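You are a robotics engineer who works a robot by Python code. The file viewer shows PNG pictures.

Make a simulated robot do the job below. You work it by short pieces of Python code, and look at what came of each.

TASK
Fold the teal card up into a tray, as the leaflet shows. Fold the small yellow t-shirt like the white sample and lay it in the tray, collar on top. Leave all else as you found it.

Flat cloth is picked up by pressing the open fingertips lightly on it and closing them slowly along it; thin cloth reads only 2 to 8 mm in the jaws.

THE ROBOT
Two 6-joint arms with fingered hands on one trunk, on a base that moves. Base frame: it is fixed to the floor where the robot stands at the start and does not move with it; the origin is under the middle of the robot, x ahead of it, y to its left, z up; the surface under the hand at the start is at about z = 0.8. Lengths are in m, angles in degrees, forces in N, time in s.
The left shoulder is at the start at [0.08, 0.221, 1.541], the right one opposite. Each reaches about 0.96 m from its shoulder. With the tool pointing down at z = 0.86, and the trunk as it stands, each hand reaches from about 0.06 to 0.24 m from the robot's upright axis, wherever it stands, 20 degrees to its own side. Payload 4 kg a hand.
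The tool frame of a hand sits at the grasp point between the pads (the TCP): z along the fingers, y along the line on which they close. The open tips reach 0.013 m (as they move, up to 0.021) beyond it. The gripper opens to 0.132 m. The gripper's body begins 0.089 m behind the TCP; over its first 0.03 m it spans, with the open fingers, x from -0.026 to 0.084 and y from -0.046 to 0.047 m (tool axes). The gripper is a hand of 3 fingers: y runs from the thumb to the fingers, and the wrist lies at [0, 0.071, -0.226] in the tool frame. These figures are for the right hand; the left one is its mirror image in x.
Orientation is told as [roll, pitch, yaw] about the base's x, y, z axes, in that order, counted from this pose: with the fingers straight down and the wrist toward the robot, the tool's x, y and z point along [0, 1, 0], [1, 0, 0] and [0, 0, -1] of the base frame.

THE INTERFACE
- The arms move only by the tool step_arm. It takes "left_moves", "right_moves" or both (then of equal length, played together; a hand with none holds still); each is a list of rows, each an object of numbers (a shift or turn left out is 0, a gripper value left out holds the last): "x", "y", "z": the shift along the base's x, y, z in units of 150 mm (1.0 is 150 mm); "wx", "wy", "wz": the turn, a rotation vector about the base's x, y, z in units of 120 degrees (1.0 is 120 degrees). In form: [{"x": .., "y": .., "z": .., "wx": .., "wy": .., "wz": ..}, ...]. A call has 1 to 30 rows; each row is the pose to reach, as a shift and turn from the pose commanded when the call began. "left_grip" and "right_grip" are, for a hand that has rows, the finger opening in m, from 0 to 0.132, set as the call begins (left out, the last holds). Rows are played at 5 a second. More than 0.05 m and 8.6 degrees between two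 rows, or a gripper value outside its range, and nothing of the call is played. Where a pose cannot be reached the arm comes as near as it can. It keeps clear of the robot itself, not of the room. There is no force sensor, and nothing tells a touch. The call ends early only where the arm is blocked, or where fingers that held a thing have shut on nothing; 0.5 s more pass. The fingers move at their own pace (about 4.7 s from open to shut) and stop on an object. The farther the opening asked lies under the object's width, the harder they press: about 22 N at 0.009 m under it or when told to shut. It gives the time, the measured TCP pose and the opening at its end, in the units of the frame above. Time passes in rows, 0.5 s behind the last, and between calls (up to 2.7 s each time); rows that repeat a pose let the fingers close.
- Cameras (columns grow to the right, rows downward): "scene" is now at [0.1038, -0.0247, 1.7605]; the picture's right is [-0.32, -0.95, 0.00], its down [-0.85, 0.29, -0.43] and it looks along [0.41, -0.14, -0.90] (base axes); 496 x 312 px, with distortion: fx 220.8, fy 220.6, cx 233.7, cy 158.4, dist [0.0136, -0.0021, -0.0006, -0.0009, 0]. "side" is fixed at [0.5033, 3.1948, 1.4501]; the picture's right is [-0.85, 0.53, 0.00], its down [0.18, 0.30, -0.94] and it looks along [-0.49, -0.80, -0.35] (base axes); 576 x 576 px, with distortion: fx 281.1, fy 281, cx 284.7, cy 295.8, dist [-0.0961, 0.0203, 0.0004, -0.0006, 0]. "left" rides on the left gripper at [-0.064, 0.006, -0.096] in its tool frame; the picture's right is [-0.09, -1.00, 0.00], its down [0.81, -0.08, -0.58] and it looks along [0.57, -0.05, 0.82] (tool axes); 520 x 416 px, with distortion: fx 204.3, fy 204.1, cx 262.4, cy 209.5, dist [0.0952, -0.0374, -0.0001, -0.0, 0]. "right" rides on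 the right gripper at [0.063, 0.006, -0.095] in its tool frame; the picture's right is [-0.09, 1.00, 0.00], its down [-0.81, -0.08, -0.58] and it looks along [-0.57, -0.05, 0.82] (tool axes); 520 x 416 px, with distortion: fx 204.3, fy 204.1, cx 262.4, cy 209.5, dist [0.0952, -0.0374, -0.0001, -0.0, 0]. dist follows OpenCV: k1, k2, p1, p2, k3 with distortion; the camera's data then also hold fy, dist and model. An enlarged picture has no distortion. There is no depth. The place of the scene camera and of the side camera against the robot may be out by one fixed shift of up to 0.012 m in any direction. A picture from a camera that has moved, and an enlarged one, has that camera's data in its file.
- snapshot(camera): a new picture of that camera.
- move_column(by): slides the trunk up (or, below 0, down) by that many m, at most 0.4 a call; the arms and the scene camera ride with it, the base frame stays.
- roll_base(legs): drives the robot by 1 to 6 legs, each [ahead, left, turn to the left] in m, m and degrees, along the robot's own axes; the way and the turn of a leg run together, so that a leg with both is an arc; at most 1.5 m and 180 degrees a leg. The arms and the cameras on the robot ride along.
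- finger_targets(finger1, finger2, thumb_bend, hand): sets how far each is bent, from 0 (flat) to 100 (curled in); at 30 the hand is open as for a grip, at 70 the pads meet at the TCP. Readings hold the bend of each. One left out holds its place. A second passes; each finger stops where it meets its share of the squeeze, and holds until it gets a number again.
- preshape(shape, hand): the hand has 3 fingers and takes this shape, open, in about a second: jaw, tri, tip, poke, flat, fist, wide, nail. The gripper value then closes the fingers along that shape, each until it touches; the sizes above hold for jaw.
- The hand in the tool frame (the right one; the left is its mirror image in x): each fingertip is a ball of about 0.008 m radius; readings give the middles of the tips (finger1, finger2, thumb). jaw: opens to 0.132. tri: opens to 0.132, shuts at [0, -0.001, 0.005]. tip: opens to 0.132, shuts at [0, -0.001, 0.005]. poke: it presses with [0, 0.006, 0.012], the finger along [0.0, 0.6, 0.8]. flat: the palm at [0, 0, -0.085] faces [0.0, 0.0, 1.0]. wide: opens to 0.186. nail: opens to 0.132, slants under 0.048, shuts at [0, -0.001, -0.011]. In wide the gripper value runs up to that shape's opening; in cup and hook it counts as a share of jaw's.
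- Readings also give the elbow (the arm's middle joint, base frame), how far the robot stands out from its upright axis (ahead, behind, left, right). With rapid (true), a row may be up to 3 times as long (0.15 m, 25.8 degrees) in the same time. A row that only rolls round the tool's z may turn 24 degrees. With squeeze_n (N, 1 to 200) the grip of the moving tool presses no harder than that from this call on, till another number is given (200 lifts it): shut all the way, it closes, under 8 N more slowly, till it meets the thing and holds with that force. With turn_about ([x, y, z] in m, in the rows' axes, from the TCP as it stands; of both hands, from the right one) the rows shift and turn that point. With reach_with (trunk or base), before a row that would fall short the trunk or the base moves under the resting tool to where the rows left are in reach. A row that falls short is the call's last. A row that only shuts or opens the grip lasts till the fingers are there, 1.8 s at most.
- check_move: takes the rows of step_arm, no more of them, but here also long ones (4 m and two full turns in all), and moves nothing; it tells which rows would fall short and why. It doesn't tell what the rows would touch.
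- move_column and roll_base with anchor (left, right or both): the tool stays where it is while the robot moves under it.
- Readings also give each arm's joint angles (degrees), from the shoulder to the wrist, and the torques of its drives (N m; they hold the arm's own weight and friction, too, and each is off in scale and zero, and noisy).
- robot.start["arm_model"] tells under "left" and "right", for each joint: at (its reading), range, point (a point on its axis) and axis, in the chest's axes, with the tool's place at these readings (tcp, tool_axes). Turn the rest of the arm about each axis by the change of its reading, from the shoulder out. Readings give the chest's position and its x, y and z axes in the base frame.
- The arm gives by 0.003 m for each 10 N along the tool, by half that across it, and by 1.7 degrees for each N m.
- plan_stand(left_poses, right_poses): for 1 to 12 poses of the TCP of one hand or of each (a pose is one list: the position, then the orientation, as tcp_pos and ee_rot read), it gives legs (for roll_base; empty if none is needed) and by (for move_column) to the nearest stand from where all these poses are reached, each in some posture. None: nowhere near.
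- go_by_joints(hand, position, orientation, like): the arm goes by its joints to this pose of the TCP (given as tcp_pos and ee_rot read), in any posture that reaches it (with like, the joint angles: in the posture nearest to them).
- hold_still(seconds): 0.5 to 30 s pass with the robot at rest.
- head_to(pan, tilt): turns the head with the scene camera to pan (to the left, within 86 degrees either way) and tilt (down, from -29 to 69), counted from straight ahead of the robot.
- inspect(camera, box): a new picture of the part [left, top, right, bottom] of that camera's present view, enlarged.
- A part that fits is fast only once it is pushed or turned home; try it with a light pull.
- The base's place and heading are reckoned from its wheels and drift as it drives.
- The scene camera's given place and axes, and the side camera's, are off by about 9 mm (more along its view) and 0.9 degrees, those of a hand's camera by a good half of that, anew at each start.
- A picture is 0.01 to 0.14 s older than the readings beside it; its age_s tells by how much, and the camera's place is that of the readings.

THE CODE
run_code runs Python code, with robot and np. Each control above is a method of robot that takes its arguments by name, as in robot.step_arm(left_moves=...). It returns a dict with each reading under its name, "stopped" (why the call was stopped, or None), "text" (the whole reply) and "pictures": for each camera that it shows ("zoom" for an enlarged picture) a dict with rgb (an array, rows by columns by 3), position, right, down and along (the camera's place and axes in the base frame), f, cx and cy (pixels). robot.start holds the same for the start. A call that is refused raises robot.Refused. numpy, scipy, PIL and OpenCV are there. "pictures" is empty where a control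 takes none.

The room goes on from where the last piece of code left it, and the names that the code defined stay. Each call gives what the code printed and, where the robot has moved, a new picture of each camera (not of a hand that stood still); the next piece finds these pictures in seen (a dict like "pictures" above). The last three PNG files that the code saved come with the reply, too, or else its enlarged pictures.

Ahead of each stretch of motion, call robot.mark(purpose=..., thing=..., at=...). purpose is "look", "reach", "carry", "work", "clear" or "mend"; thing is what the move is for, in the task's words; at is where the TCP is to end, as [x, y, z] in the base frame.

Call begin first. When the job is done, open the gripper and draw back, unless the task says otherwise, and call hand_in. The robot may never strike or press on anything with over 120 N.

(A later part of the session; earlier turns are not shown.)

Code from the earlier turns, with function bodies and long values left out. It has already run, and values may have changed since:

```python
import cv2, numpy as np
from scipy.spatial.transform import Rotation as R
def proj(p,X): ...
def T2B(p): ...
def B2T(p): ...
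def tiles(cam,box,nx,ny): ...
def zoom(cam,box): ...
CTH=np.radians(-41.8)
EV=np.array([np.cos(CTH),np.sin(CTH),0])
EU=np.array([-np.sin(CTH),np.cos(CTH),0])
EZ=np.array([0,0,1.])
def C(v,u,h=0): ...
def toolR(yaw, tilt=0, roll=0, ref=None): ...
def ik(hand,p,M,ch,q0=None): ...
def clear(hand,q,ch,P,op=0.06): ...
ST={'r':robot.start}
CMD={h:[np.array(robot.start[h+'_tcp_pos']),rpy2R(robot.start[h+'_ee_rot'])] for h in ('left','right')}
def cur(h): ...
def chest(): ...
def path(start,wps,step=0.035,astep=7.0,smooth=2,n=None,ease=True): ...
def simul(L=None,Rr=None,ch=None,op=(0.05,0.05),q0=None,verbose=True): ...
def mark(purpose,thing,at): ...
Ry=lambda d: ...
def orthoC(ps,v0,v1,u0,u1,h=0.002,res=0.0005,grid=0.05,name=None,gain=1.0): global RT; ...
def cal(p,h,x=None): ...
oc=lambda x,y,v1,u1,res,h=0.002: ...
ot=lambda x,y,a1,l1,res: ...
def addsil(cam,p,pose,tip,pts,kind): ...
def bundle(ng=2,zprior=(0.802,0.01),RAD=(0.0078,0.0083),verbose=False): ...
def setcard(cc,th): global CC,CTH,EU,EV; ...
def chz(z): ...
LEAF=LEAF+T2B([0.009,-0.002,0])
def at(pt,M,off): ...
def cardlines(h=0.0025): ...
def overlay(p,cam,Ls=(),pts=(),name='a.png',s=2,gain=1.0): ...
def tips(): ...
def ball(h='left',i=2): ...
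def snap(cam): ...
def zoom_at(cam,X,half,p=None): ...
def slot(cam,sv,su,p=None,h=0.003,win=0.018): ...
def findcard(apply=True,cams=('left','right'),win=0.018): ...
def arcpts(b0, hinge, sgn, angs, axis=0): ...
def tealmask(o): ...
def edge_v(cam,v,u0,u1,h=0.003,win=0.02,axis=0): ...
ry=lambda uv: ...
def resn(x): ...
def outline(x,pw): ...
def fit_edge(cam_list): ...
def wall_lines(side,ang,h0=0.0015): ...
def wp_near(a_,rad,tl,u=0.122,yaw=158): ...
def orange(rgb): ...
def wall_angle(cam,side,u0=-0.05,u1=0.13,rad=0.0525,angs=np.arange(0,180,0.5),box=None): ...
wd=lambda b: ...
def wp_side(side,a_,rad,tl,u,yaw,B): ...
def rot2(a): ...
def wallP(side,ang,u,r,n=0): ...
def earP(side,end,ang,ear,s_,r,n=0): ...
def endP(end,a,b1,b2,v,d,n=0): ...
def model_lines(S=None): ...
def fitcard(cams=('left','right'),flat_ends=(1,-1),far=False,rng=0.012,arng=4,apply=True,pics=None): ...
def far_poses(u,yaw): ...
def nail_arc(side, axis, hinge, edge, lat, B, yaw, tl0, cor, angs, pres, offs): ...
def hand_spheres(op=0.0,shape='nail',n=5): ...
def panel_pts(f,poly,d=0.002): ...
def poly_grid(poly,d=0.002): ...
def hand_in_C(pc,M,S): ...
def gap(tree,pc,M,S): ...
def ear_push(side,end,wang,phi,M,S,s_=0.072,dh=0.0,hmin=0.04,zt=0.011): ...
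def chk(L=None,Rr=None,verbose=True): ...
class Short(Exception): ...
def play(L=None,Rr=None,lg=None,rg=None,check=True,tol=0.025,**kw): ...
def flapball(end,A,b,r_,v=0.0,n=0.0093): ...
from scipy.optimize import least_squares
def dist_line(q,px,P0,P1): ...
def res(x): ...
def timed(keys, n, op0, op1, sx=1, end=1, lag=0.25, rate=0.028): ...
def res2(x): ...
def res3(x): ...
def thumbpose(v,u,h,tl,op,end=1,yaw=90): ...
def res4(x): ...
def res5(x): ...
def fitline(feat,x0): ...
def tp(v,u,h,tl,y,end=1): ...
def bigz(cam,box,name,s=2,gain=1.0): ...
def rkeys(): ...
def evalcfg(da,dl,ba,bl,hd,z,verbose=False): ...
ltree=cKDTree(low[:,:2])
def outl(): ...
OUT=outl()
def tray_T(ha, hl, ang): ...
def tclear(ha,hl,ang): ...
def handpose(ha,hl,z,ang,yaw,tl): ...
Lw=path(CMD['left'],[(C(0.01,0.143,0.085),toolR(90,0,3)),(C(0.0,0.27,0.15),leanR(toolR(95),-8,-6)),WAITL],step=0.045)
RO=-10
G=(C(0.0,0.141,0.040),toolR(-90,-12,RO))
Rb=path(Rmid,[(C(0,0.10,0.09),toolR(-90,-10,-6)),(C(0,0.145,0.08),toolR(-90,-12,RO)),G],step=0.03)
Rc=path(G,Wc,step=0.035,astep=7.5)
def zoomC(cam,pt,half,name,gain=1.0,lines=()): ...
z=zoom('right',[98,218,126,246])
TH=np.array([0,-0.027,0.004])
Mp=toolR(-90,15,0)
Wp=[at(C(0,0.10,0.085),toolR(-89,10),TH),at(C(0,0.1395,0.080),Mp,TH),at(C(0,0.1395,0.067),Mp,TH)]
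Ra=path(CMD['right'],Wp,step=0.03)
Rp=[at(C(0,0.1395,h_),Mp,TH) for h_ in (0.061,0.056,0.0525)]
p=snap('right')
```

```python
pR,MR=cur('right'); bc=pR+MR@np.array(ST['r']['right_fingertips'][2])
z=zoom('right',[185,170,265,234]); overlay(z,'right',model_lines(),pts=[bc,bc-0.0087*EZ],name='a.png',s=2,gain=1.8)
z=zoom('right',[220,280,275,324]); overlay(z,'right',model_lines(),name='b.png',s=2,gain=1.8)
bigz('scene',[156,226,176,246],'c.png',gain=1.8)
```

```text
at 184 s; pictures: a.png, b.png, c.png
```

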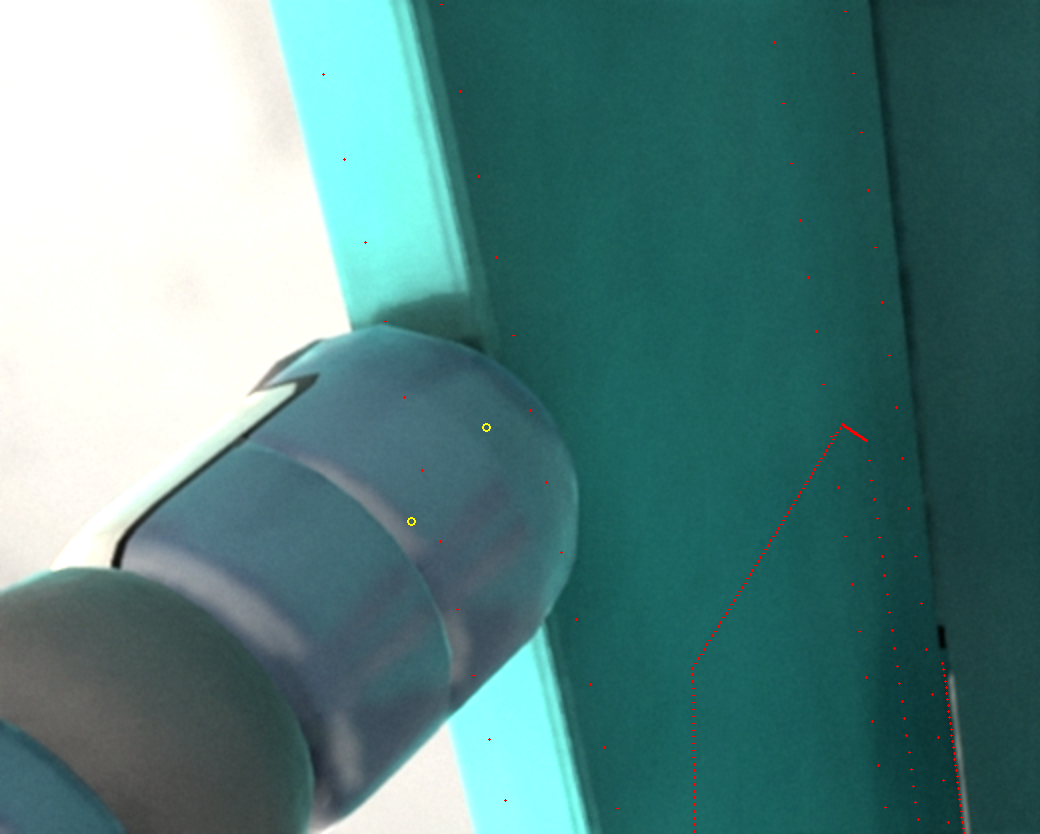

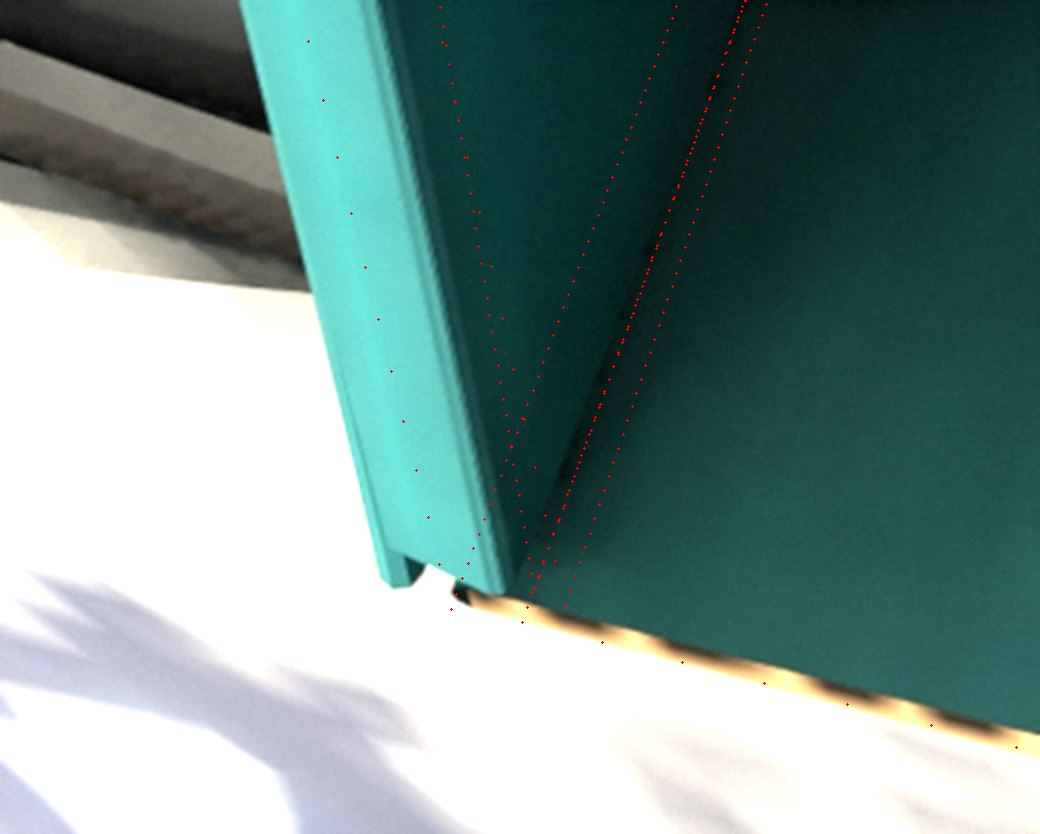

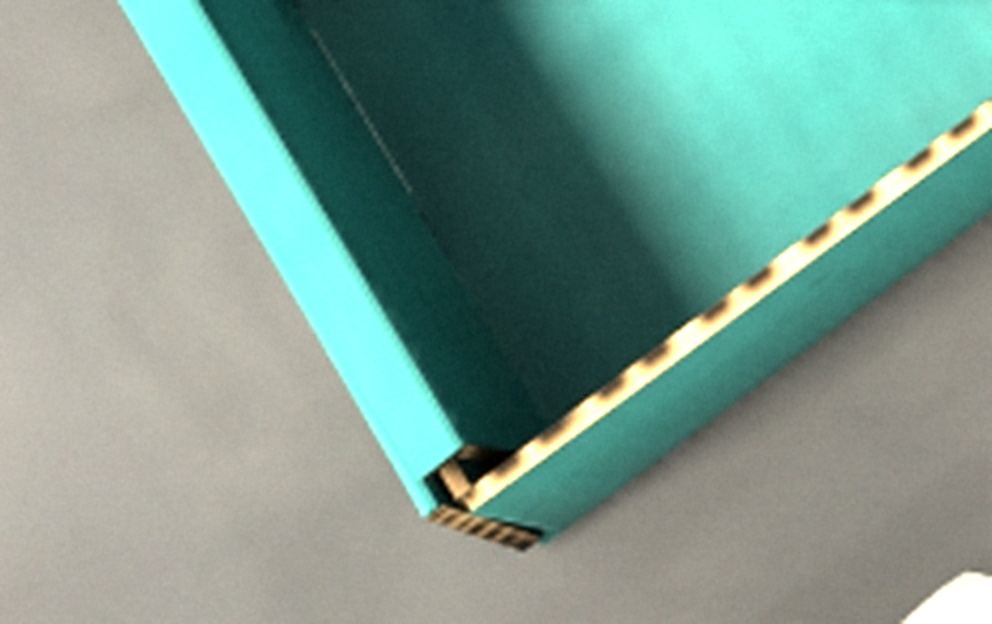

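```python
Rp=[at(C(0,u_,h_),toolR(-90,t_,0),TH) for u_,h_,t_ in [(0.138,0.050,17),(0.1365,0.047,19),(0.1355,0.044,20)]]
simul(None,Rp,op=(0.04,0.036))
mark('work','top of the left inner wall',Rp[-1][0])
r=play(None,Rp); tips(); print(ball('right',2))
zoomC('right',C(0.073,0.137,0.005),45,'a.png',3.0)
zoomC('right',C(-0.135,0.141,0.05),28,'b.png',1.8)
zoomC('right',C(0,0.141,0.06),40,'c.png',1.8)
```

```text
n 3 bad [] {'r-leaf': (0.031, 'fore', 0), 'r-board': (0.243, 'cam', 2), 'arms': (0.252, 'upper/elb', 0)} maxjump {'right': 8} end q {'left': array([  75.,   -2.,  102.,   32., -105.,   42.]), 'right': array([-37.,  29.,  27.,  73., -60.,  65.])}
left C [-0.0145  0.5378  0.1864] err mm [-2.2 -0.7  1.4] rot err 0.2 open 0.04 bend [58.0, 58.0, 58.0] q [75.3, -2.2, 0.0, 102.3, 31.8, -105.5, 42.3]
right C [0.0018 0.1096 0.0543] err mm [ 1.8  0.8 15.8] rot err 2.9 open 0.039 bend [59.0, 59.0, 57.0] q [-36.6, 25.7, 0.0, 34.2, 72.6, -63.2, 67.8]
stopped None chest z 1.5602 t 185.8
tips L [[-0.0122, 0.0279, 0.0048], [0.0118, 0.0278, 0.0054], [0.0004, -0.0287, 0.0048]] R [[0.0124, 0.0256, 0.0052], [-0.0118, 0.0259, 0.0062], [0.0, -0.0316, 0.0035]]
tq [0.02, 8.67, 0.86, 7.56, 0.74, 0.22, -0.19] [2.35, 1.1, -0.27, -4.06, -4.53, 3.8, -0.65]
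[0.0015 0.1401 0.0633]
at 186 s; pictures: scene, right, side, a.png, b.png, c.png
```

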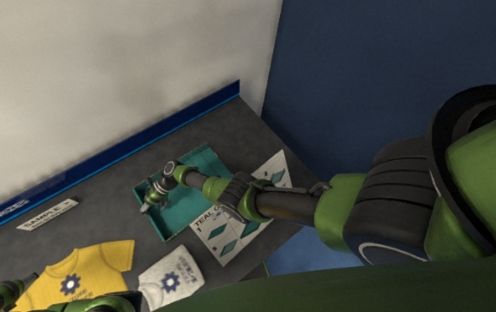

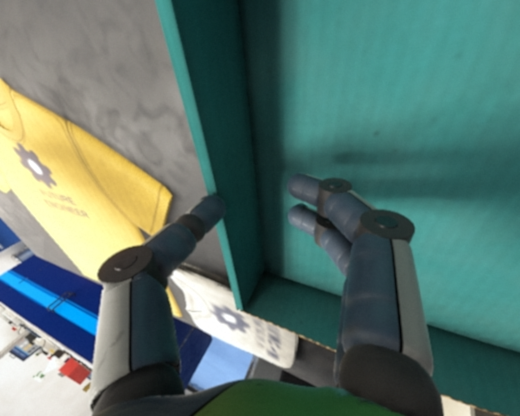

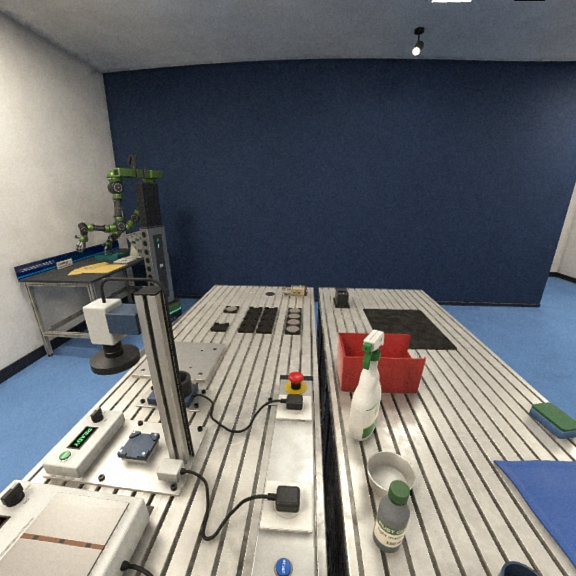

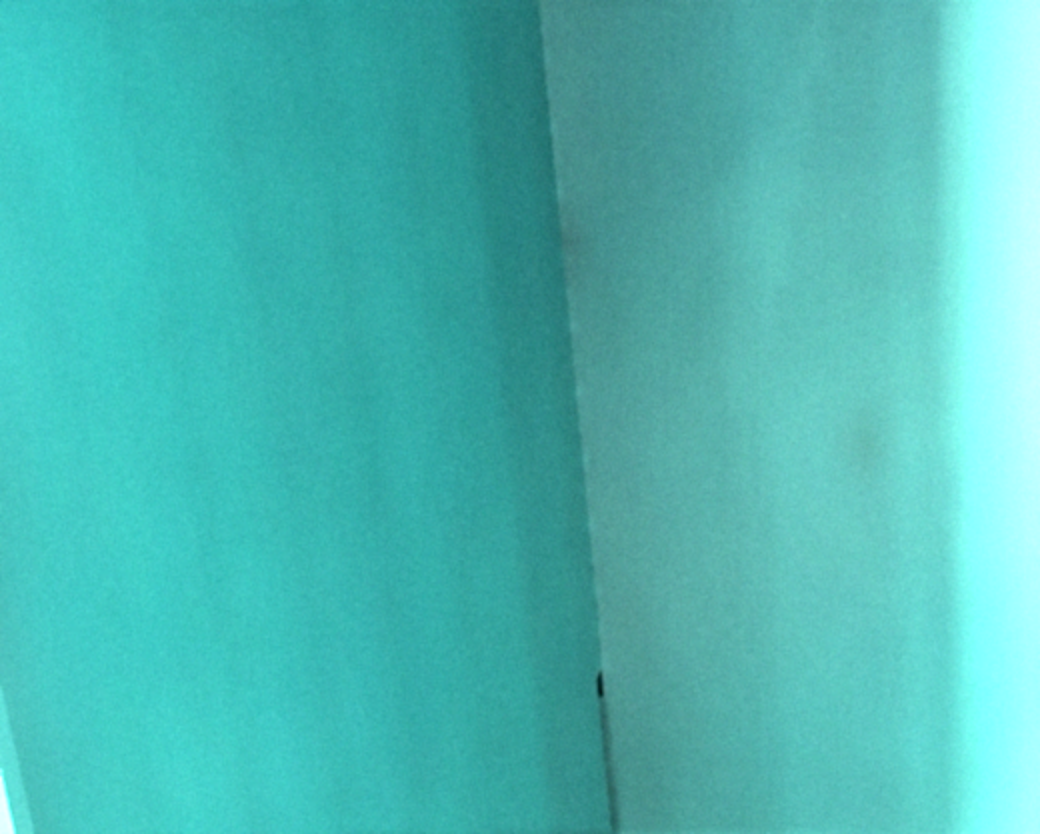

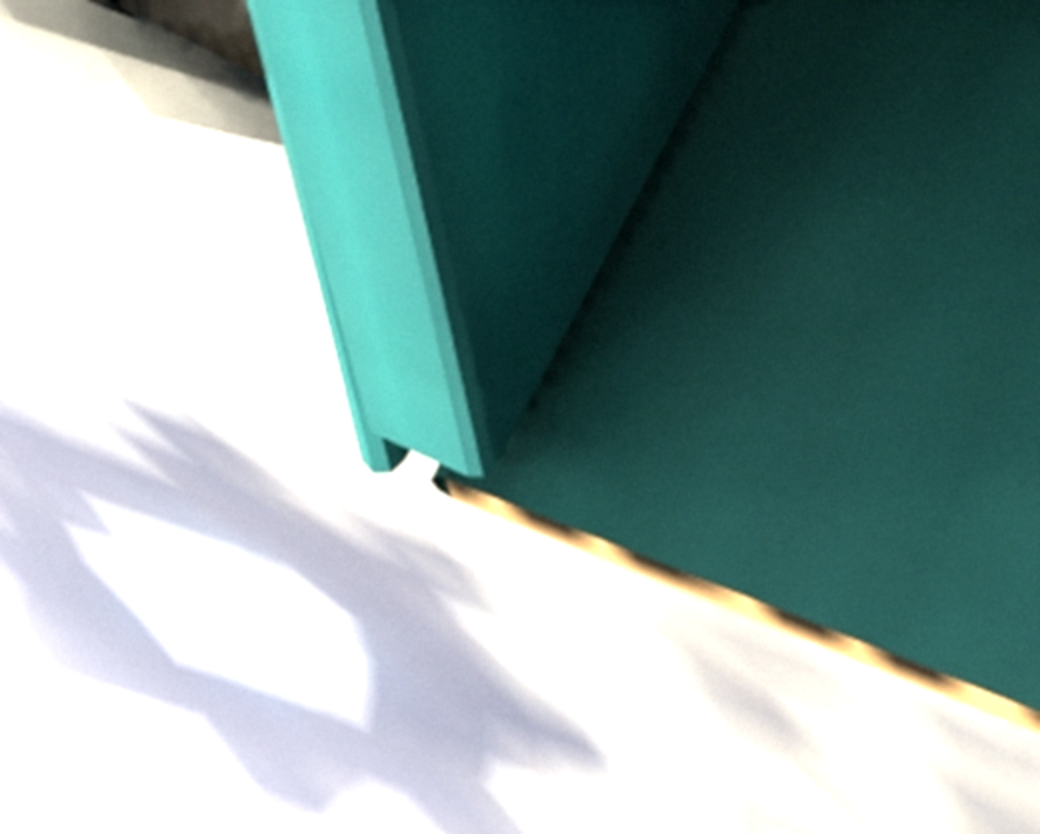

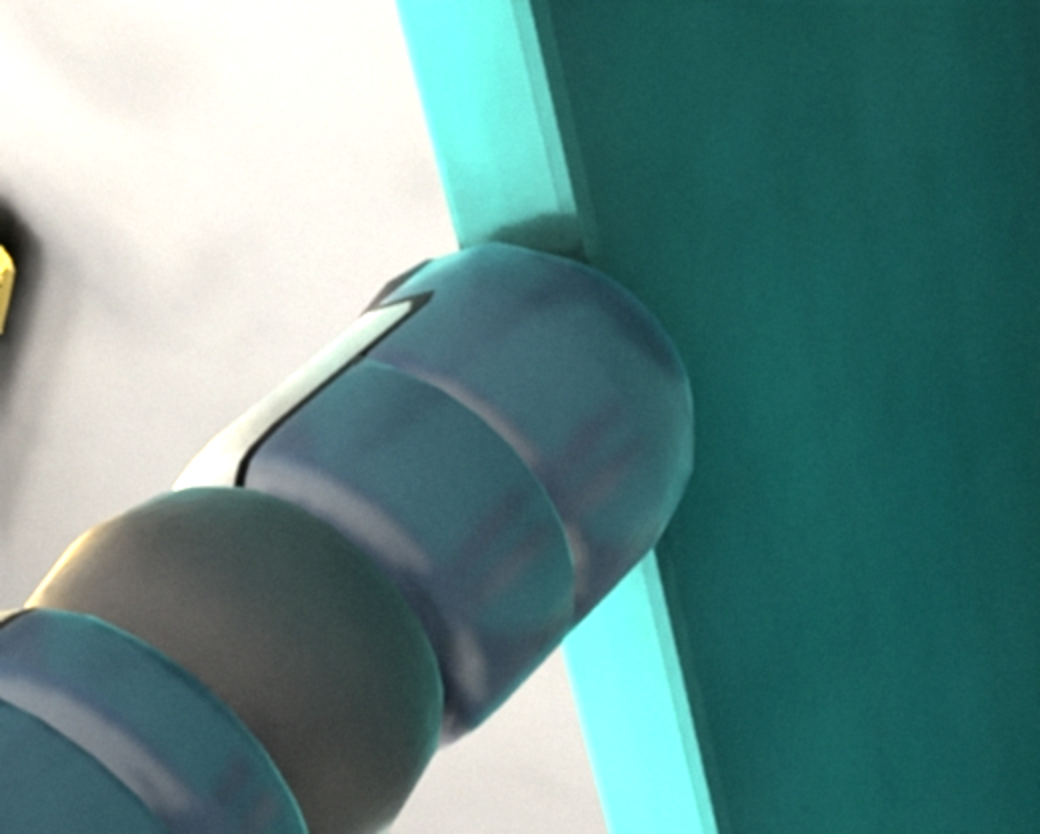

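```python
Rp=[at(C(0,u_,h_),toolR(-90,t_,ro_),TH) for u_,h_,t_,ro_ in [(0.138,0.054,18,0),(0.140,0.066,16,0),(0.146,0.075,12,-2)]]
mark('reach','finished end wall of the tray',G[0])
r=play(None,Rp)
zoomC('right',C(0.073,0.137,0.005),50,'a.png',3.0)
zoomC('right',C(-0.073,0.137,0.005),30,'b.png',3.0)
```

```text
left C [-0.0119  0.5384  0.1855] err mm [ 0.3 -0.   0.5] rot err 0.2 open 0.04 bend [58.0, 58.0, 58.0] q [75.4, -2.2, 0.0, 102.6, 31.8, -105.6, 42.4]
right C [-0.0003  0.1178  0.0725] err mm [-0.2 -1.  -0.8] rot err 0.3 open 0.0342 bend [59.0, 59.0, 60.0] q [-42.1, 19.7, 0.0, 52.5, 55.9, -60.1, 87.6]
stopped None chest z 1.56 t 187.2
at 187 s; pictures: scene, right, side, a.png, b.png
```

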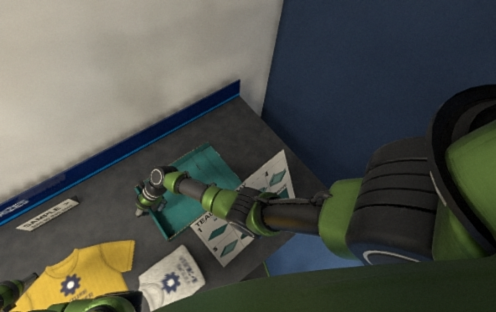

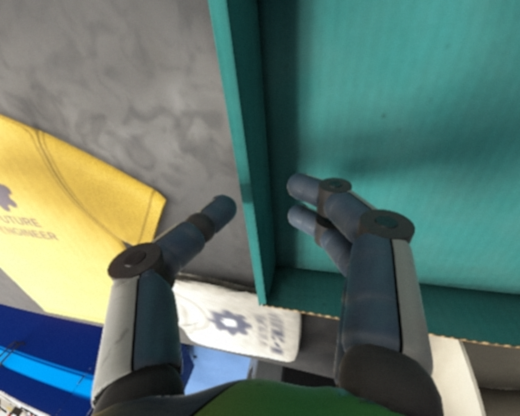

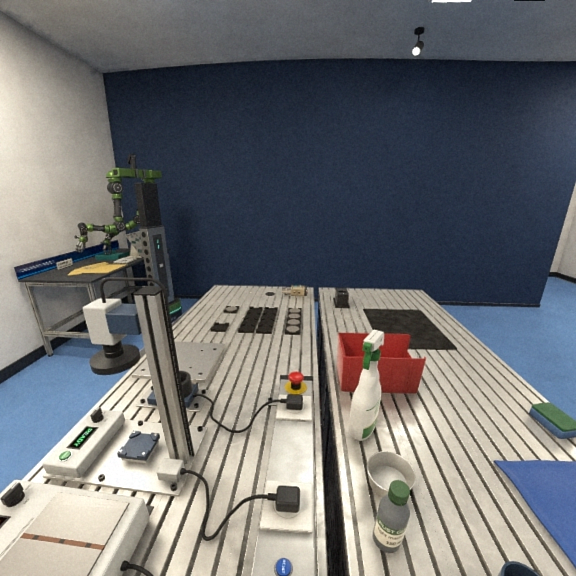

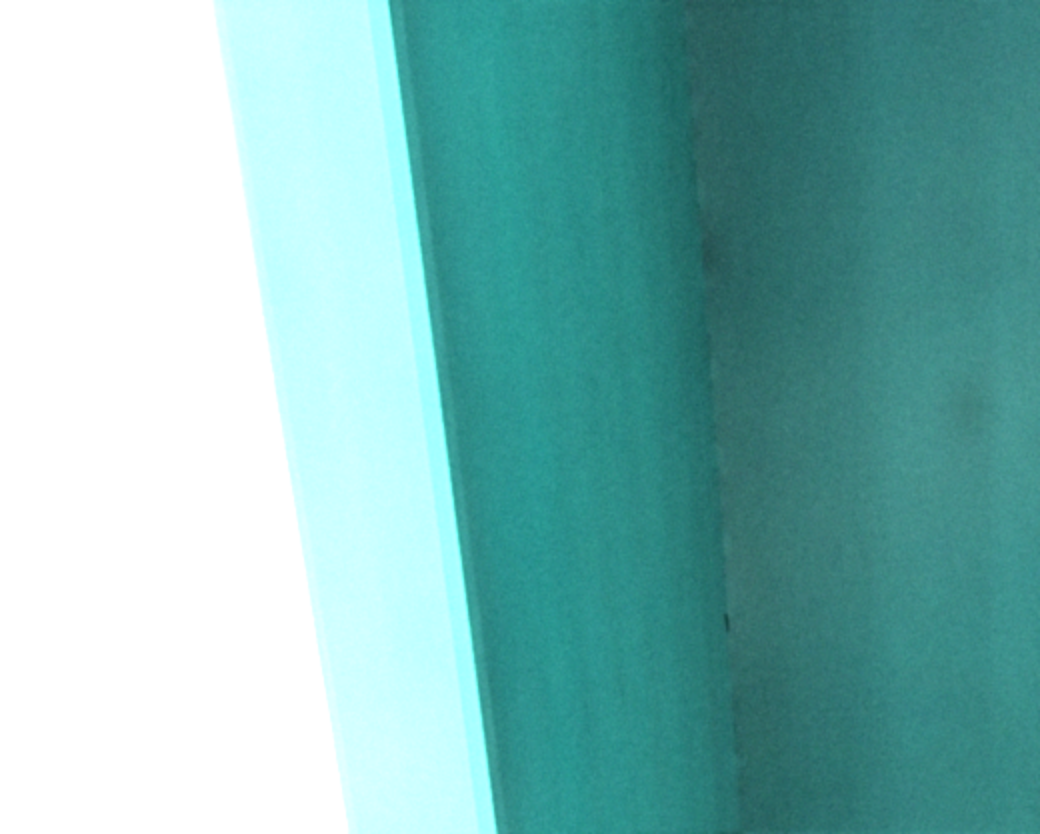

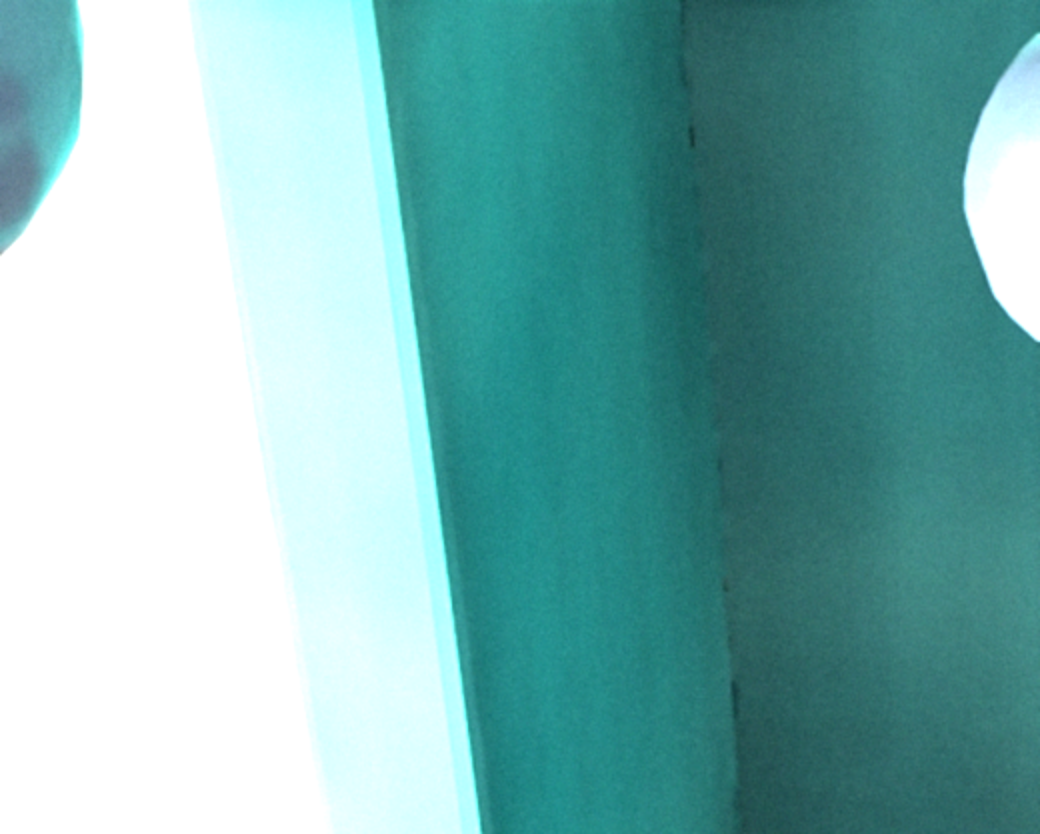

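```python
G=(C(0.0,0.1425,0.038),toolR(-90,-14,RO))
Rb=path(CMD['right'],[(C(0,0.139,0.068),toolR(-90,-4,-7)),G],step=0.02)
simul(None,Rb,op=(0.04,0.036))
mark('reach','finished end wall of the tray',G[0])
r=play(None,Rb)
r=play(None,[G]*6,rg=0.0); tips()
g=B2T(G[0]); a0=np.degrees(CTH)+36
KR=[(g[0],g[1],0.87,a0+1),(0.722,0.06,0.915,9),(0.66,0.11,0.92,30),(0.585,0.12,0.915,60),(0.565,0.10,0.905,90),(0.605,0.02,0.90,128),(0.71,-0.11,0.90,163),(0.765,-0.245,0.885,179),(0.765,-0.262,0.86,180)]
Wc=[(T2B([k[0],k[1],k[2]]),toolR(-90+k[3],-14,RO,ref=-36)) for k in KR]
Rc=path(G,Wc,step=0.035,astep=7.5)
mark('carry','half-folded tray',Wc[-1][0])
r=play(None,Rc[:4]); tips()
bigz('scene',[110,120,260,260],'a.png',gain=1.2)
```

```text
n 5 bad [] {'r-leaf': (0.032, 'fore', 0), 'r-board': (0.256, 'cam', 0), 'arms': (0.157, 'upper/fore', 4)} maxjump {'right': 9} end q {'left': array([  75.,   -2.,  103.,   32., -106.,   42.]), 'right': array([-56.,  30.,  33.,  24., -43., 108.])}
left C [-0.0117  0.5383  0.1852] err mm [ 0.5 -0.1  0.2] rot err 0.2 open 0.04 bend [58.0, 58.0, 58.0] q [75.4, -2.3, 0.0, 102.7, 31.8, -105.6, 42.4]
right C [-0.0001  0.1414  0.0376] err mm [-0.1 -1.1 -0.4] rot err 0.2 open 0.0355 bend [59.0, 59.0, 59.0] q [-56.5, 29.9, 0.0, 34.4, 23.1, -44.1, 108.5]
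stopped None chest z 1.5601 t 188.9
left C [-0.0117  0.5384  0.185 ] err mm [ 0.6 -0.1  0. ] rot err 0.2 open 0.04 bend [58.0, 58.0, 58.0] q [75.4, -2.3, 0.0, 102.7, 31.8, -105.6, 42.4]
right C [-0.0001  0.1414  0.0373] err mm [-0.1 -1.1 -0.7] rot err 0.3 open 0.0058 bend [68.0, 68.0, 69.0] q [-56.5, 30.0, 0.0, 34.2, 23.3, -44.0, 108.3]
stopped None chest z 1.5601 t 191.4
tips L [[-0.0122, 0.0279, 0.0048], [0.0118, 0.0278, 0.0054], [0.0004, -0.0287, 0.0048]] R [[0.0116, 0.012, 0.0048], [-0.0122, 0.0111, 0.0053], [0.0002, -0.0107, 0.0025]]
tq [0.44, 7.78, 1.43, 7.65, 0.75, 0.15, -0.24] [0.66, 18.23, -0.36, 6.45, 0.1, 0.26, -0.18]
left C [-0.0118  0.5385  0.1851] err mm [0.5 0.1 0.1] rot err 0.2 open 0.04 bend [58.0, 58.0, 58.0] q [75.4, -2.3, 0.0, 102.6, 31.8, -105.6, 42.4]
right C [-0.0117  0.1636  0.1111] err mm [-0.1 -1.2 -0.6] rot err 0.3 open 0.0054 bend [67.0, 68.0, 69.0] q [-58.4, 22.6, 0.0, 59.6, 21.3, -63.1, 107.9]
stopped None chest z 1.5601 t 192.8
tips L [[-0.0122, 0.0279, 0.0048], [0.0118, 0.0278, 0.0054], [0.0004, -0.0287, 0.0048]] R [[0.0118, 0.0135, 0.0062], [-0.0119, 0.0109, 0.006], [0.0004, -0.009, 0.0034]]
tq [0.66, 6.95, 1.2, 7.55, 0.76, 0.36, -0.05] [0.4, 17.76, -0.43, 7.48, 0.18, 0.11, -0.25]
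at 193 s; pictures: scene, right, side, a.png
```

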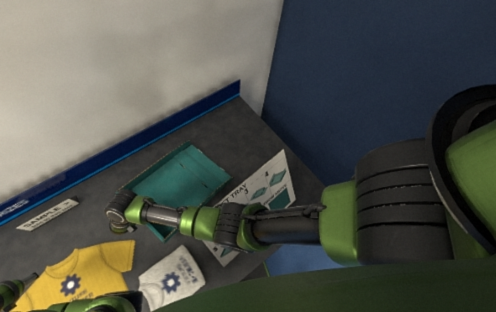

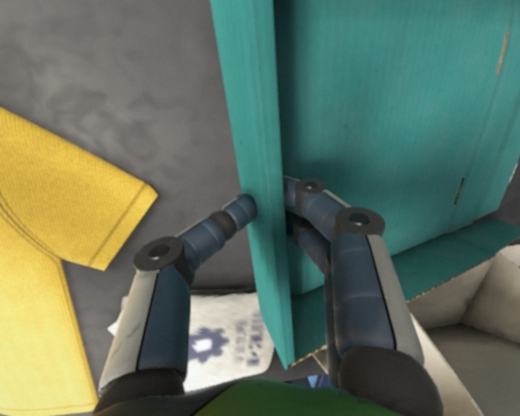

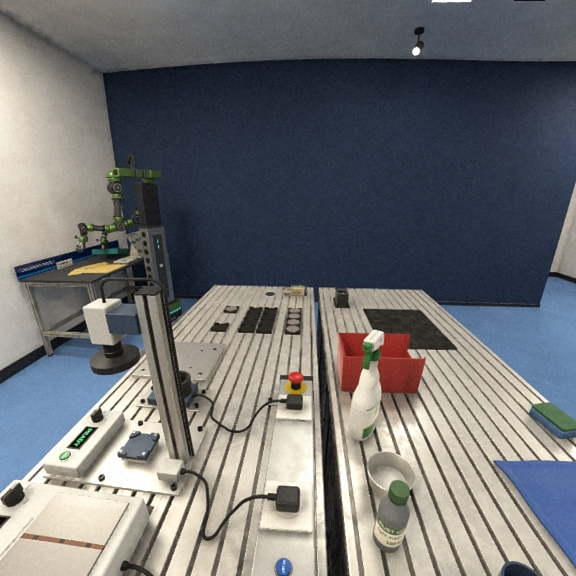

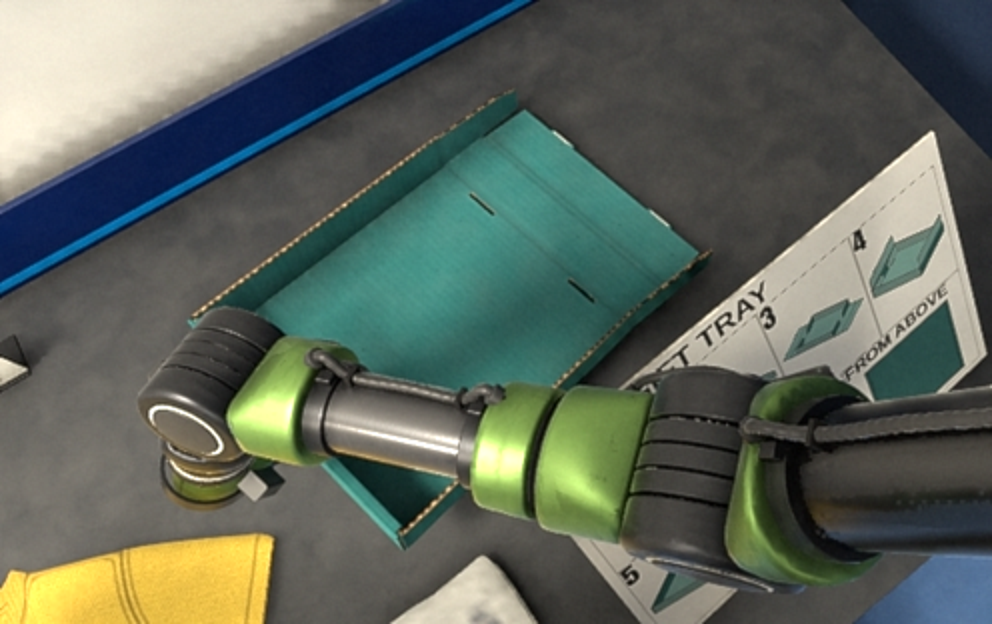

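```python
p=snap('right'); q=cal(p,'right')
pR,MR=cur('right'); Rt=MR@G[1].T
def carried(v,u,h): return pR+Rt@(C(v,u,h)-G[0])
obs=[((0.0911,-0.1372,0.0025),(507,32)),((0.0546,-0.1372,0.0025),(499,73)),((-0.0546,-0.1372,0.0025),(463,178)),((-0.0911,-0.1372,0.0025),(457,205)),((-0.137,0.1445,0.054),(288,367))]
def mod(x,P): return pR+R.from_rotvec(x[:3]).as_matrix()@(carried(*P)-pR)+x[3:]
s=least_squares(lambda x:np.r_[np.concatenate([proj(q,mod(x,P))[0]-px for P,px in obs]),x[3:]*600],np.zeros(6)); 
print(np.degrees([s.x[:3]@EV,s.x[:3]@EU,s.x[2]]).round(1),s.x[3:].round(4),s.fun.round(1))
for P in [(0.131,-0.2546,0),(-0.131,-0.2546,0),(0.137,0.1445,0),(-0.137,0.1445,0)]: print(P,B2T(mod(s.x,P)).round(3),B2T(carried(*P)).round(3))
XH=s.x
```

```text
[9.5 0.7 2. ] [-0.0013 -0.0013  0.0014] [ 0.5 -0.6 -1.4  1.   2.  -0.2 -0.8 -0.5 -0.7 -0.1 -0.8 -0.8  0.8]
(0.131, -0.2546, 0) [ 0.932 -0.279  0.81 ] [ 0.921 -0.297  0.871]
(-0.131, -0.2546, 0) [ 0.677 -0.341  0.806] [ 0.665 -0.35   0.871]
(0.137, 0.1445, 0) [0.844 0.104 0.878] [0.846 0.095 0.873]
(-0.137, 0.1445, 0) [0.578 0.04  0.873] [0.578 0.04  0.873]
at 193 s; pictures: none, as the robot has not moved
```

```python
t0=B2T(CMD['right'][0]); print(t0)
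KR=[(0.70,0.08,0.925,16,-24),(0.66,0.11,0.93,32,-28),(0.585,0.12,0.925,60,-28),(0.565,0.10,0.92,90,-28),(0.605,0.02,0.915,128,-28),(0.71,-0.11,0.91,162,-27),(0.762,-0.235,0.89,177,-25),(0.768,-0.262,0.865,178,-23)]
Wc=[(T2B([k[0],k[1],k[2]]),toolR(-90+k[3],k[4],RO,ref=-36)) for k in KR]
Rc=path(CMD['right'],Wc,step=0.035,astep=7.5); print(len(Rc))
chk(None,Rc); simul(None,Rc,op=(0.04,0.01))
body=np.array([MR.T@(mod(XH,(v,u,0.0))-pR) for v,u in OUT])
for p_,M_ in Rc[::3]+[Rc[-1]]:
    P=np.array([B2T(p_+M_@b) for b in body]); print(B2T(p_).round(3),'zmin %.3f zmax %.3f'%(P[:,2].min(),P[:,2].max()),'leaf %.3f board %.3f lmax %.2f'%(ltree.query(P[:,:2])[0].min(),1.062-P[:,0].max(),P[:,1].max()))
```

```text
[0.7124 0.0665 0.9117]
32
check: ok
n 32 bad [] {'r-leaf': (0.016, 'wrist', 18), 'r-board': (0.222, 'wrist', 31), 'arms': (0.013, 'upper/wrist', 10)} maxjump {'right': 12} end q {'left': array([  75.,   -2.,  103.,   32., -106.,   42.]), 'right': array([-18.,  29.,  41., -17., -79., -88.])}
[0.708 0.072 0.917] zmin 0.839 zmax 0.883 leaf 0.106 board 0.104 lmax 0.12
[0.68  0.095 0.928] zmin 0.889 zmax 0.911 leaf 0.105 board 0.071 lmax 0.16
[0.636 0.113 0.928] zmin 0.890 zmax 0.925 leaf 0.099 board 0.045 lmax 0.21
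[0.592 0.116 0.925] zmin 0.887 zmax 0.922 leaf 0.085 board 0.049 lmax 0.24
[0.572 0.105 0.922] zmin 0.884 zmax 0.919 leaf 0.083 board 0.074 lmax 0.24
[0.579 0.073 0.918] zmin 0.880 zmax 0.915 leaf 0.127 board 0.059 lmax 0.32
[0.607 0.023 0.915] zmin 0.878 zmax 0.912 leaf 0.158 board 0.046 lmax 0.38
[ 0.658 -0.045  0.912] zmin 0.875 zmax 0.906 leaf 0.124 board 0.061 lmax 0.37
[ 0.709 -0.118  0.907] zmin 0.869 zmax 0.896 leaf 0.085 board 0.093 lmax 0.31
[ 0.743 -0.189  0.897] zmin 0.859 zmax 0.878 leaf 0.106 board 0.122 lmax 0.23
[ 0.765 -0.248  0.878] zmin 0.840 zmax 0.848 leaf 0.120 board 0.139 lmax 0.16
[ 0.768 -0.262  0.865] zmin 0.824 zmax 0.831 leaf 0.122 board 0.139 lmax 0.14
at 193 s; pictures: scene, side
```

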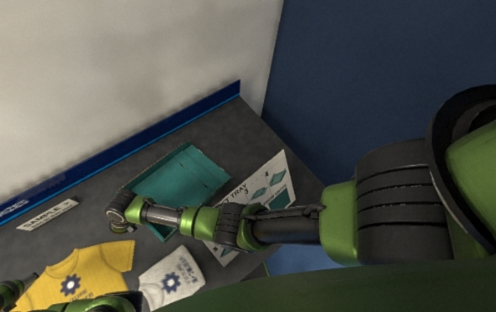

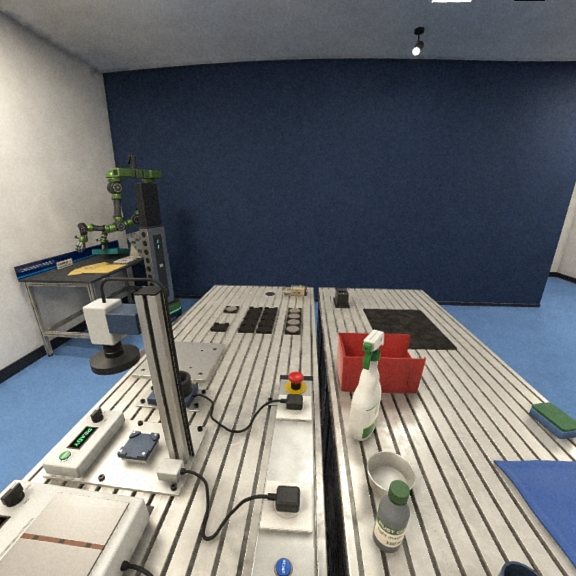

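```python
KR=[(0.70,0.075,0.93,16,-24),(0.66,0.09,0.94,32,-27),(0.595,0.095,0.945,60,-27),(0.575,0.085,0.95,90,-27),(0.607,0.02,0.955,128,-27),(0.71,-0.11,0.935,162,-27),(0.762,-0.235,0.895,177,-25),(0.768,-0.262,0.865,178,-23)]
Wc=[(T2B([k[0],k[1],k[2]]),toolR(-90+k[3],k[4],RO,ref=-36)) for k in KR]
Rc=path(CMD['right'],Wc,step=0.035,astep=7.5); print(len(Rc))
chk(None,Rc); simul(None,Rc,op=(0.04,0.01))
for p_,M_ in Rc[::3]+[Rc[-1]]:
    P=np.array([B2T(p_+M_@b) for b in body]); print(B2T(p_).round(3),'zmin %.3f zmax %.3f'%(P[:,2].min(),P[:,2].max()),'leaf %.3f board %.3f lmax %.2f'%(ltree.query(P[:,:2])[0].min(),1.062-P[:,0].max(),P[:,1].max()))
```

```text
32
check: ok
n 32 bad [] {'r-leaf': (0.014, 'wrist', 18), 'r-board': (0.222, 'wrist', 31), 'arms': (0.032, 'upper/wrist', 10)} maxjump {'right': 12} end q {'left': array([  75.,   -2.,  103.,   32., -106.,   42.]), 'right': array([-18.,  29.,  41., -17., -79., -88.])}
[0.708 0.07  0.919] zmin 0.841 zmax 0.885 leaf 0.106 board 0.103 lmax 0.11
[0.679 0.083 0.935] zmin 0.897 zmax 0.916 leaf 0.101 board 0.070 lmax 0.15
[0.638 0.092 0.942] zmin 0.904 zmax 0.932 leaf 0.088 board 0.041 lmax 0.19
[0.6   0.093 0.945] zmin 0.907 zmax 0.935 leaf 0.070 board 0.041 lmax 0.22
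[0.582 0.086 0.949] zmin 0.911 zmax 0.939 leaf 0.083 board 0.065 lmax 0.23
[0.587 0.061 0.952] zmin 0.914 zmax 0.942 leaf 0.132 board 0.051 lmax 0.32
[0.612 0.017 0.952] zmin 0.914 zmax 0.942 leaf 0.158 board 0.043 lmax 0.38
[ 0.662 -0.05   0.944] zmin 0.906 zmax 0.934 leaf 0.120 board 0.061 lmax 0.37
[ 0.712 -0.124  0.929] zmin 0.891 zmax 0.917 leaf 0.087 board 0.096 lmax 0.30
[ 0.745 -0.193  0.908] zmin 0.870 zmax 0.889 leaf 0.107 board 0.124 lmax 0.22
[ 0.765 -0.249  0.879] zmin 0.841 zmax 0.848 leaf 0.121 board 0.139 lmax 0.15
[ 0.768 -0.262  0.865] zmin 0.824 zmax 0.831 leaf 0.122 board 0.139 lmax 0.14
at 193 s; pictures: scene, side
```

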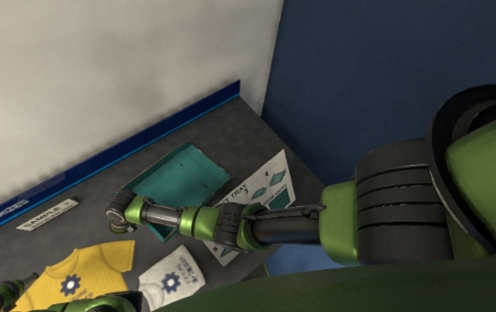

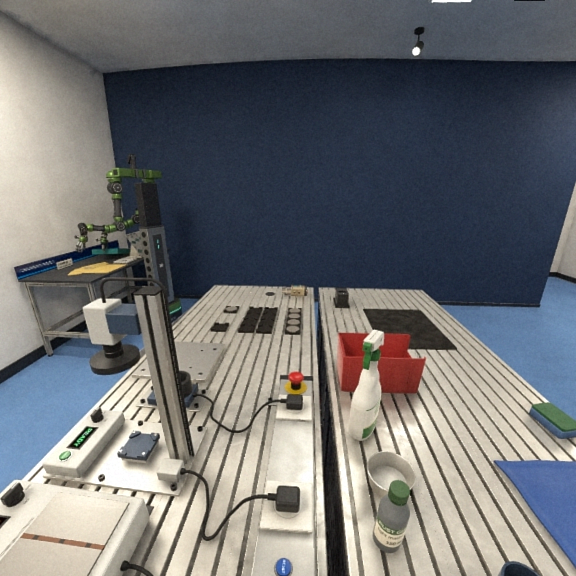

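```python
import itertools
qs=np.array([-55,15,0,70,4,-105,-10.]); LH=B2T(cur('left')[0])
for ang in (110,128,145,162):
    best=[]
    for a_,l_,z_,tl_ in itertools.product(np.arange(0.58,0.76,0.015),np.arange(-0.1,0.101,0.025),(0.92,0.945),(-22,-26)):
        p_,M_=T2B([a_,l_,z_]),toolR(-90+ang,tl_,RO,ref=-36)
        P=(p_+body@M_.T)@RT; 
        if 1.062-P[:,0].max()<0.04 or P[:,1].max()>0.41: continue
        qq,ok=ik('right',p_,M_,chest(),qs)
        if not ok or qq[5]<-112: continue
        best.append((clear('right',qq,chest(),LEAF,0.01)[0],round(a_,3),round(l_,3),z_,tl_,round(P[:,1].max(),2),round(P[:,2].min(),3),round(qq[5])))
    best.sort(reverse=True); print(ang,[tuple(float(x) for x in b) for b in best[:3]])
```

```text
110 [(0.085, 0.58, 0.1, 0.945, -26.0, 0.39, 0.907, -101.0), (0.084, 0.58, 0.1, 0.945, -22.0, 0.39, 0.897, -104.0), (0.081, 0.595, 0.1, 0.945, -26.0, 0.39, 0.907, -101.0)]
128 [(0.032, 0.61, 0.025, 0.92, -22.0, 0.39, 0.872, -107.0), (0.029, 0.61, 0.025, 0.945, -22.0, 0.39, 0.897, -112.0), (0.024, 0.61, 0.025, 0.92, -26.0, 0.4, 0.882, -104.0)]
145 [(0.064, 0.67, -0.025, 0.945, -22.0, 0.39, 0.897, -112.0), (0.062, 0.67, -0.025, 0.945, -26.0, 0.39, 0.907, -109.0), (0.053, 0.67, -0.025, 0.92, -22.0, 0.39, 0.872, -107.0)]
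162 [(0.097, 0.76, -0.025, 0.945, -22.0, 0.4, 0.897, -101.0), (0.095, 0.76, -0.025, 0.92, -22.0, 0.4, 0.872, -95.0), (0.09, 0.76, -0.05, 0.945, -22.0, 0.37, 0.897, -102.0)]
at 193 s; pictures: none, as the robot has not moved
```

```python
KR=[(0.70,0.075,0.92,16,-24),(0.66,0.09,0.925,32,-26),(0.595,0.095,0.925,60,-25),(0.575,0.095,0.92,88,-25),(0.58,0.095,0.92,110,-24),(0.605,0.06,0.92,128,-24),(0.665,0.0,0.92,145,-24),(0.735,-0.10,0.915,163,-24),(0.765,-0.235,0.89,177,-24),(0.768,-0.262,0.865,178,-23)]
Wc=[(T2B([k[0],k[1],k[2]]),toolR(-90+k[3],k[4],RO,ref=-36)) for k in KR]
Rc=path(CMD['right'],Wc,step=0.036,astep=7.8); print(len(Rc))
chk(None,Rc); simul(None,Rc,op=(0.04,0.01))
ql=np.array(ST['r']['left_joint angles'],float)
body2=np.r_[body,np.array([MR.T@(mod(XH,(v,u,0.053))-pR) for v,u in OUT])]
print([(round(float(clear('left',ql,chest(),p_+body2@M_.T,0.04)[0]),2),round(float(((p_+body2@M_.T)@RT)[:,2].min()),2),round(1.062-float(((p_+body2@M_.T)@RT)[:,0].max()),3)) for p_,M_ in Rc[::2]])
```

```text
32
check: ok
n 32 bad [] {'r-leaf': (0.051, 'wrist', 18), 'r-board': (0.222, 'wrist', 31), 'arms': (0.041, 'upper/wrist', 10)} maxjump {'right': 12} end q {'left': array([  75.,   -2.,  103.,   32., -106.,   42.]), 'right': array([-18.,  29.,  41., -17., -79., -88.])}
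[(0.26, 0.84, 0.103), (0.25, 0.88, 0.082), (0.23, 0.89, 0.056), (0.19, 0.89, 0.04), (0.17, 0.89, 0.04), (0.16, 0.89, 0.051), (0.15, 0.88, 0.075), (0.11, 0.88, 0.063), (0.08, 0.88, 0.053), (0.06, 0.88, 0.052), (0.05, 0.88, 0.052), (0.05, 0.88, 0.062), (0.09, 0.87, 0.079), (0.14, 0.87, 0.101), (0.19, 0.86, 0.123), (0.24, 0.84, 0.137)]
at 193 s; pictures: scene, side
```

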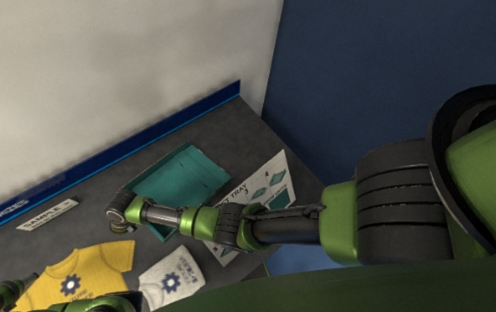

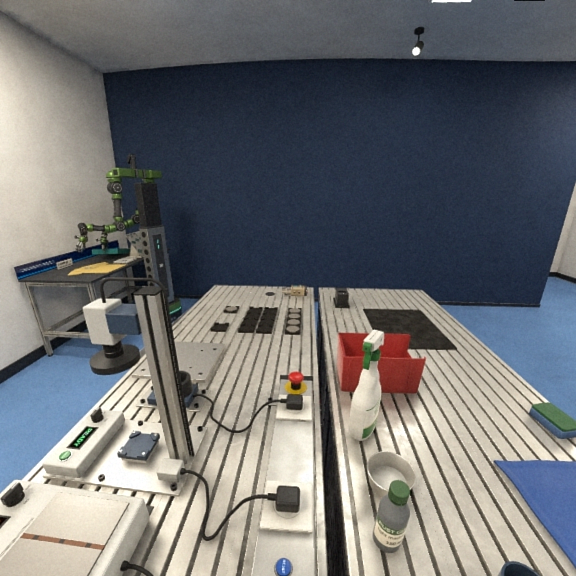

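```python
mark('carry','half-folded tray',Wc[-1][0])
r=play(None,Rc[:10]); tips()
p=snap('right'); pR2,MR2=cur('right')
def held(P): return pR2+MR2@(MR.T@(mod(XH,P)-pR))
overlay(p,'right',[[held((0.0911,-0.1372,0.0025)),held((0.0546,-0.1372,0.0025))],[held((-0.0911,-0.1372,0.0025)),held((-0.0546,-0.1372,0.0025))],[held((-0.1385,0.14,0.0025)),held((-0.1385,-0.14,0.0025))]],name='a.png',gain=1.3)
```

```text
left C [-0.0117  0.5385  0.1849] err mm [ 0.6 -0.  -0.1] rot err 0.2 open 0.04 bend [58.0, 58.0, 58.0] q [75.3, -2.2, 0.0, 102.5, 31.8, -105.5, 42.4]
right C [-0.1277  0.195   0.1234] err mm [-0.1 -1.5 -0.7] rot err 0.5 open 0.0051 bend [67.0, 68.0, 69.0] q [-71.8, 11.2, 0.0, 77.8, 16.4, -84.2, 74.4]
stopped None chest z 1.5601 t 195.5
tips L [[-0.0122, 0.0279, 0.0048], [0.0118, 0.0278, 0.0054], [0.0004, -0.0287, 0.0048]] R [[0.0119, 0.0125, 0.0052], [-0.0119, 0.0109, 0.006], [0.0004, -0.009, 0.0034]]
tq [1.24, 8.48, 1.0, 7.19, 0.66, 0.19, -0.14] [0.69, 14.14, -0.38, 7.34, 0.07, 0.07, -0.21]
at 195 s; pictures: scene, right, side, a.png
```

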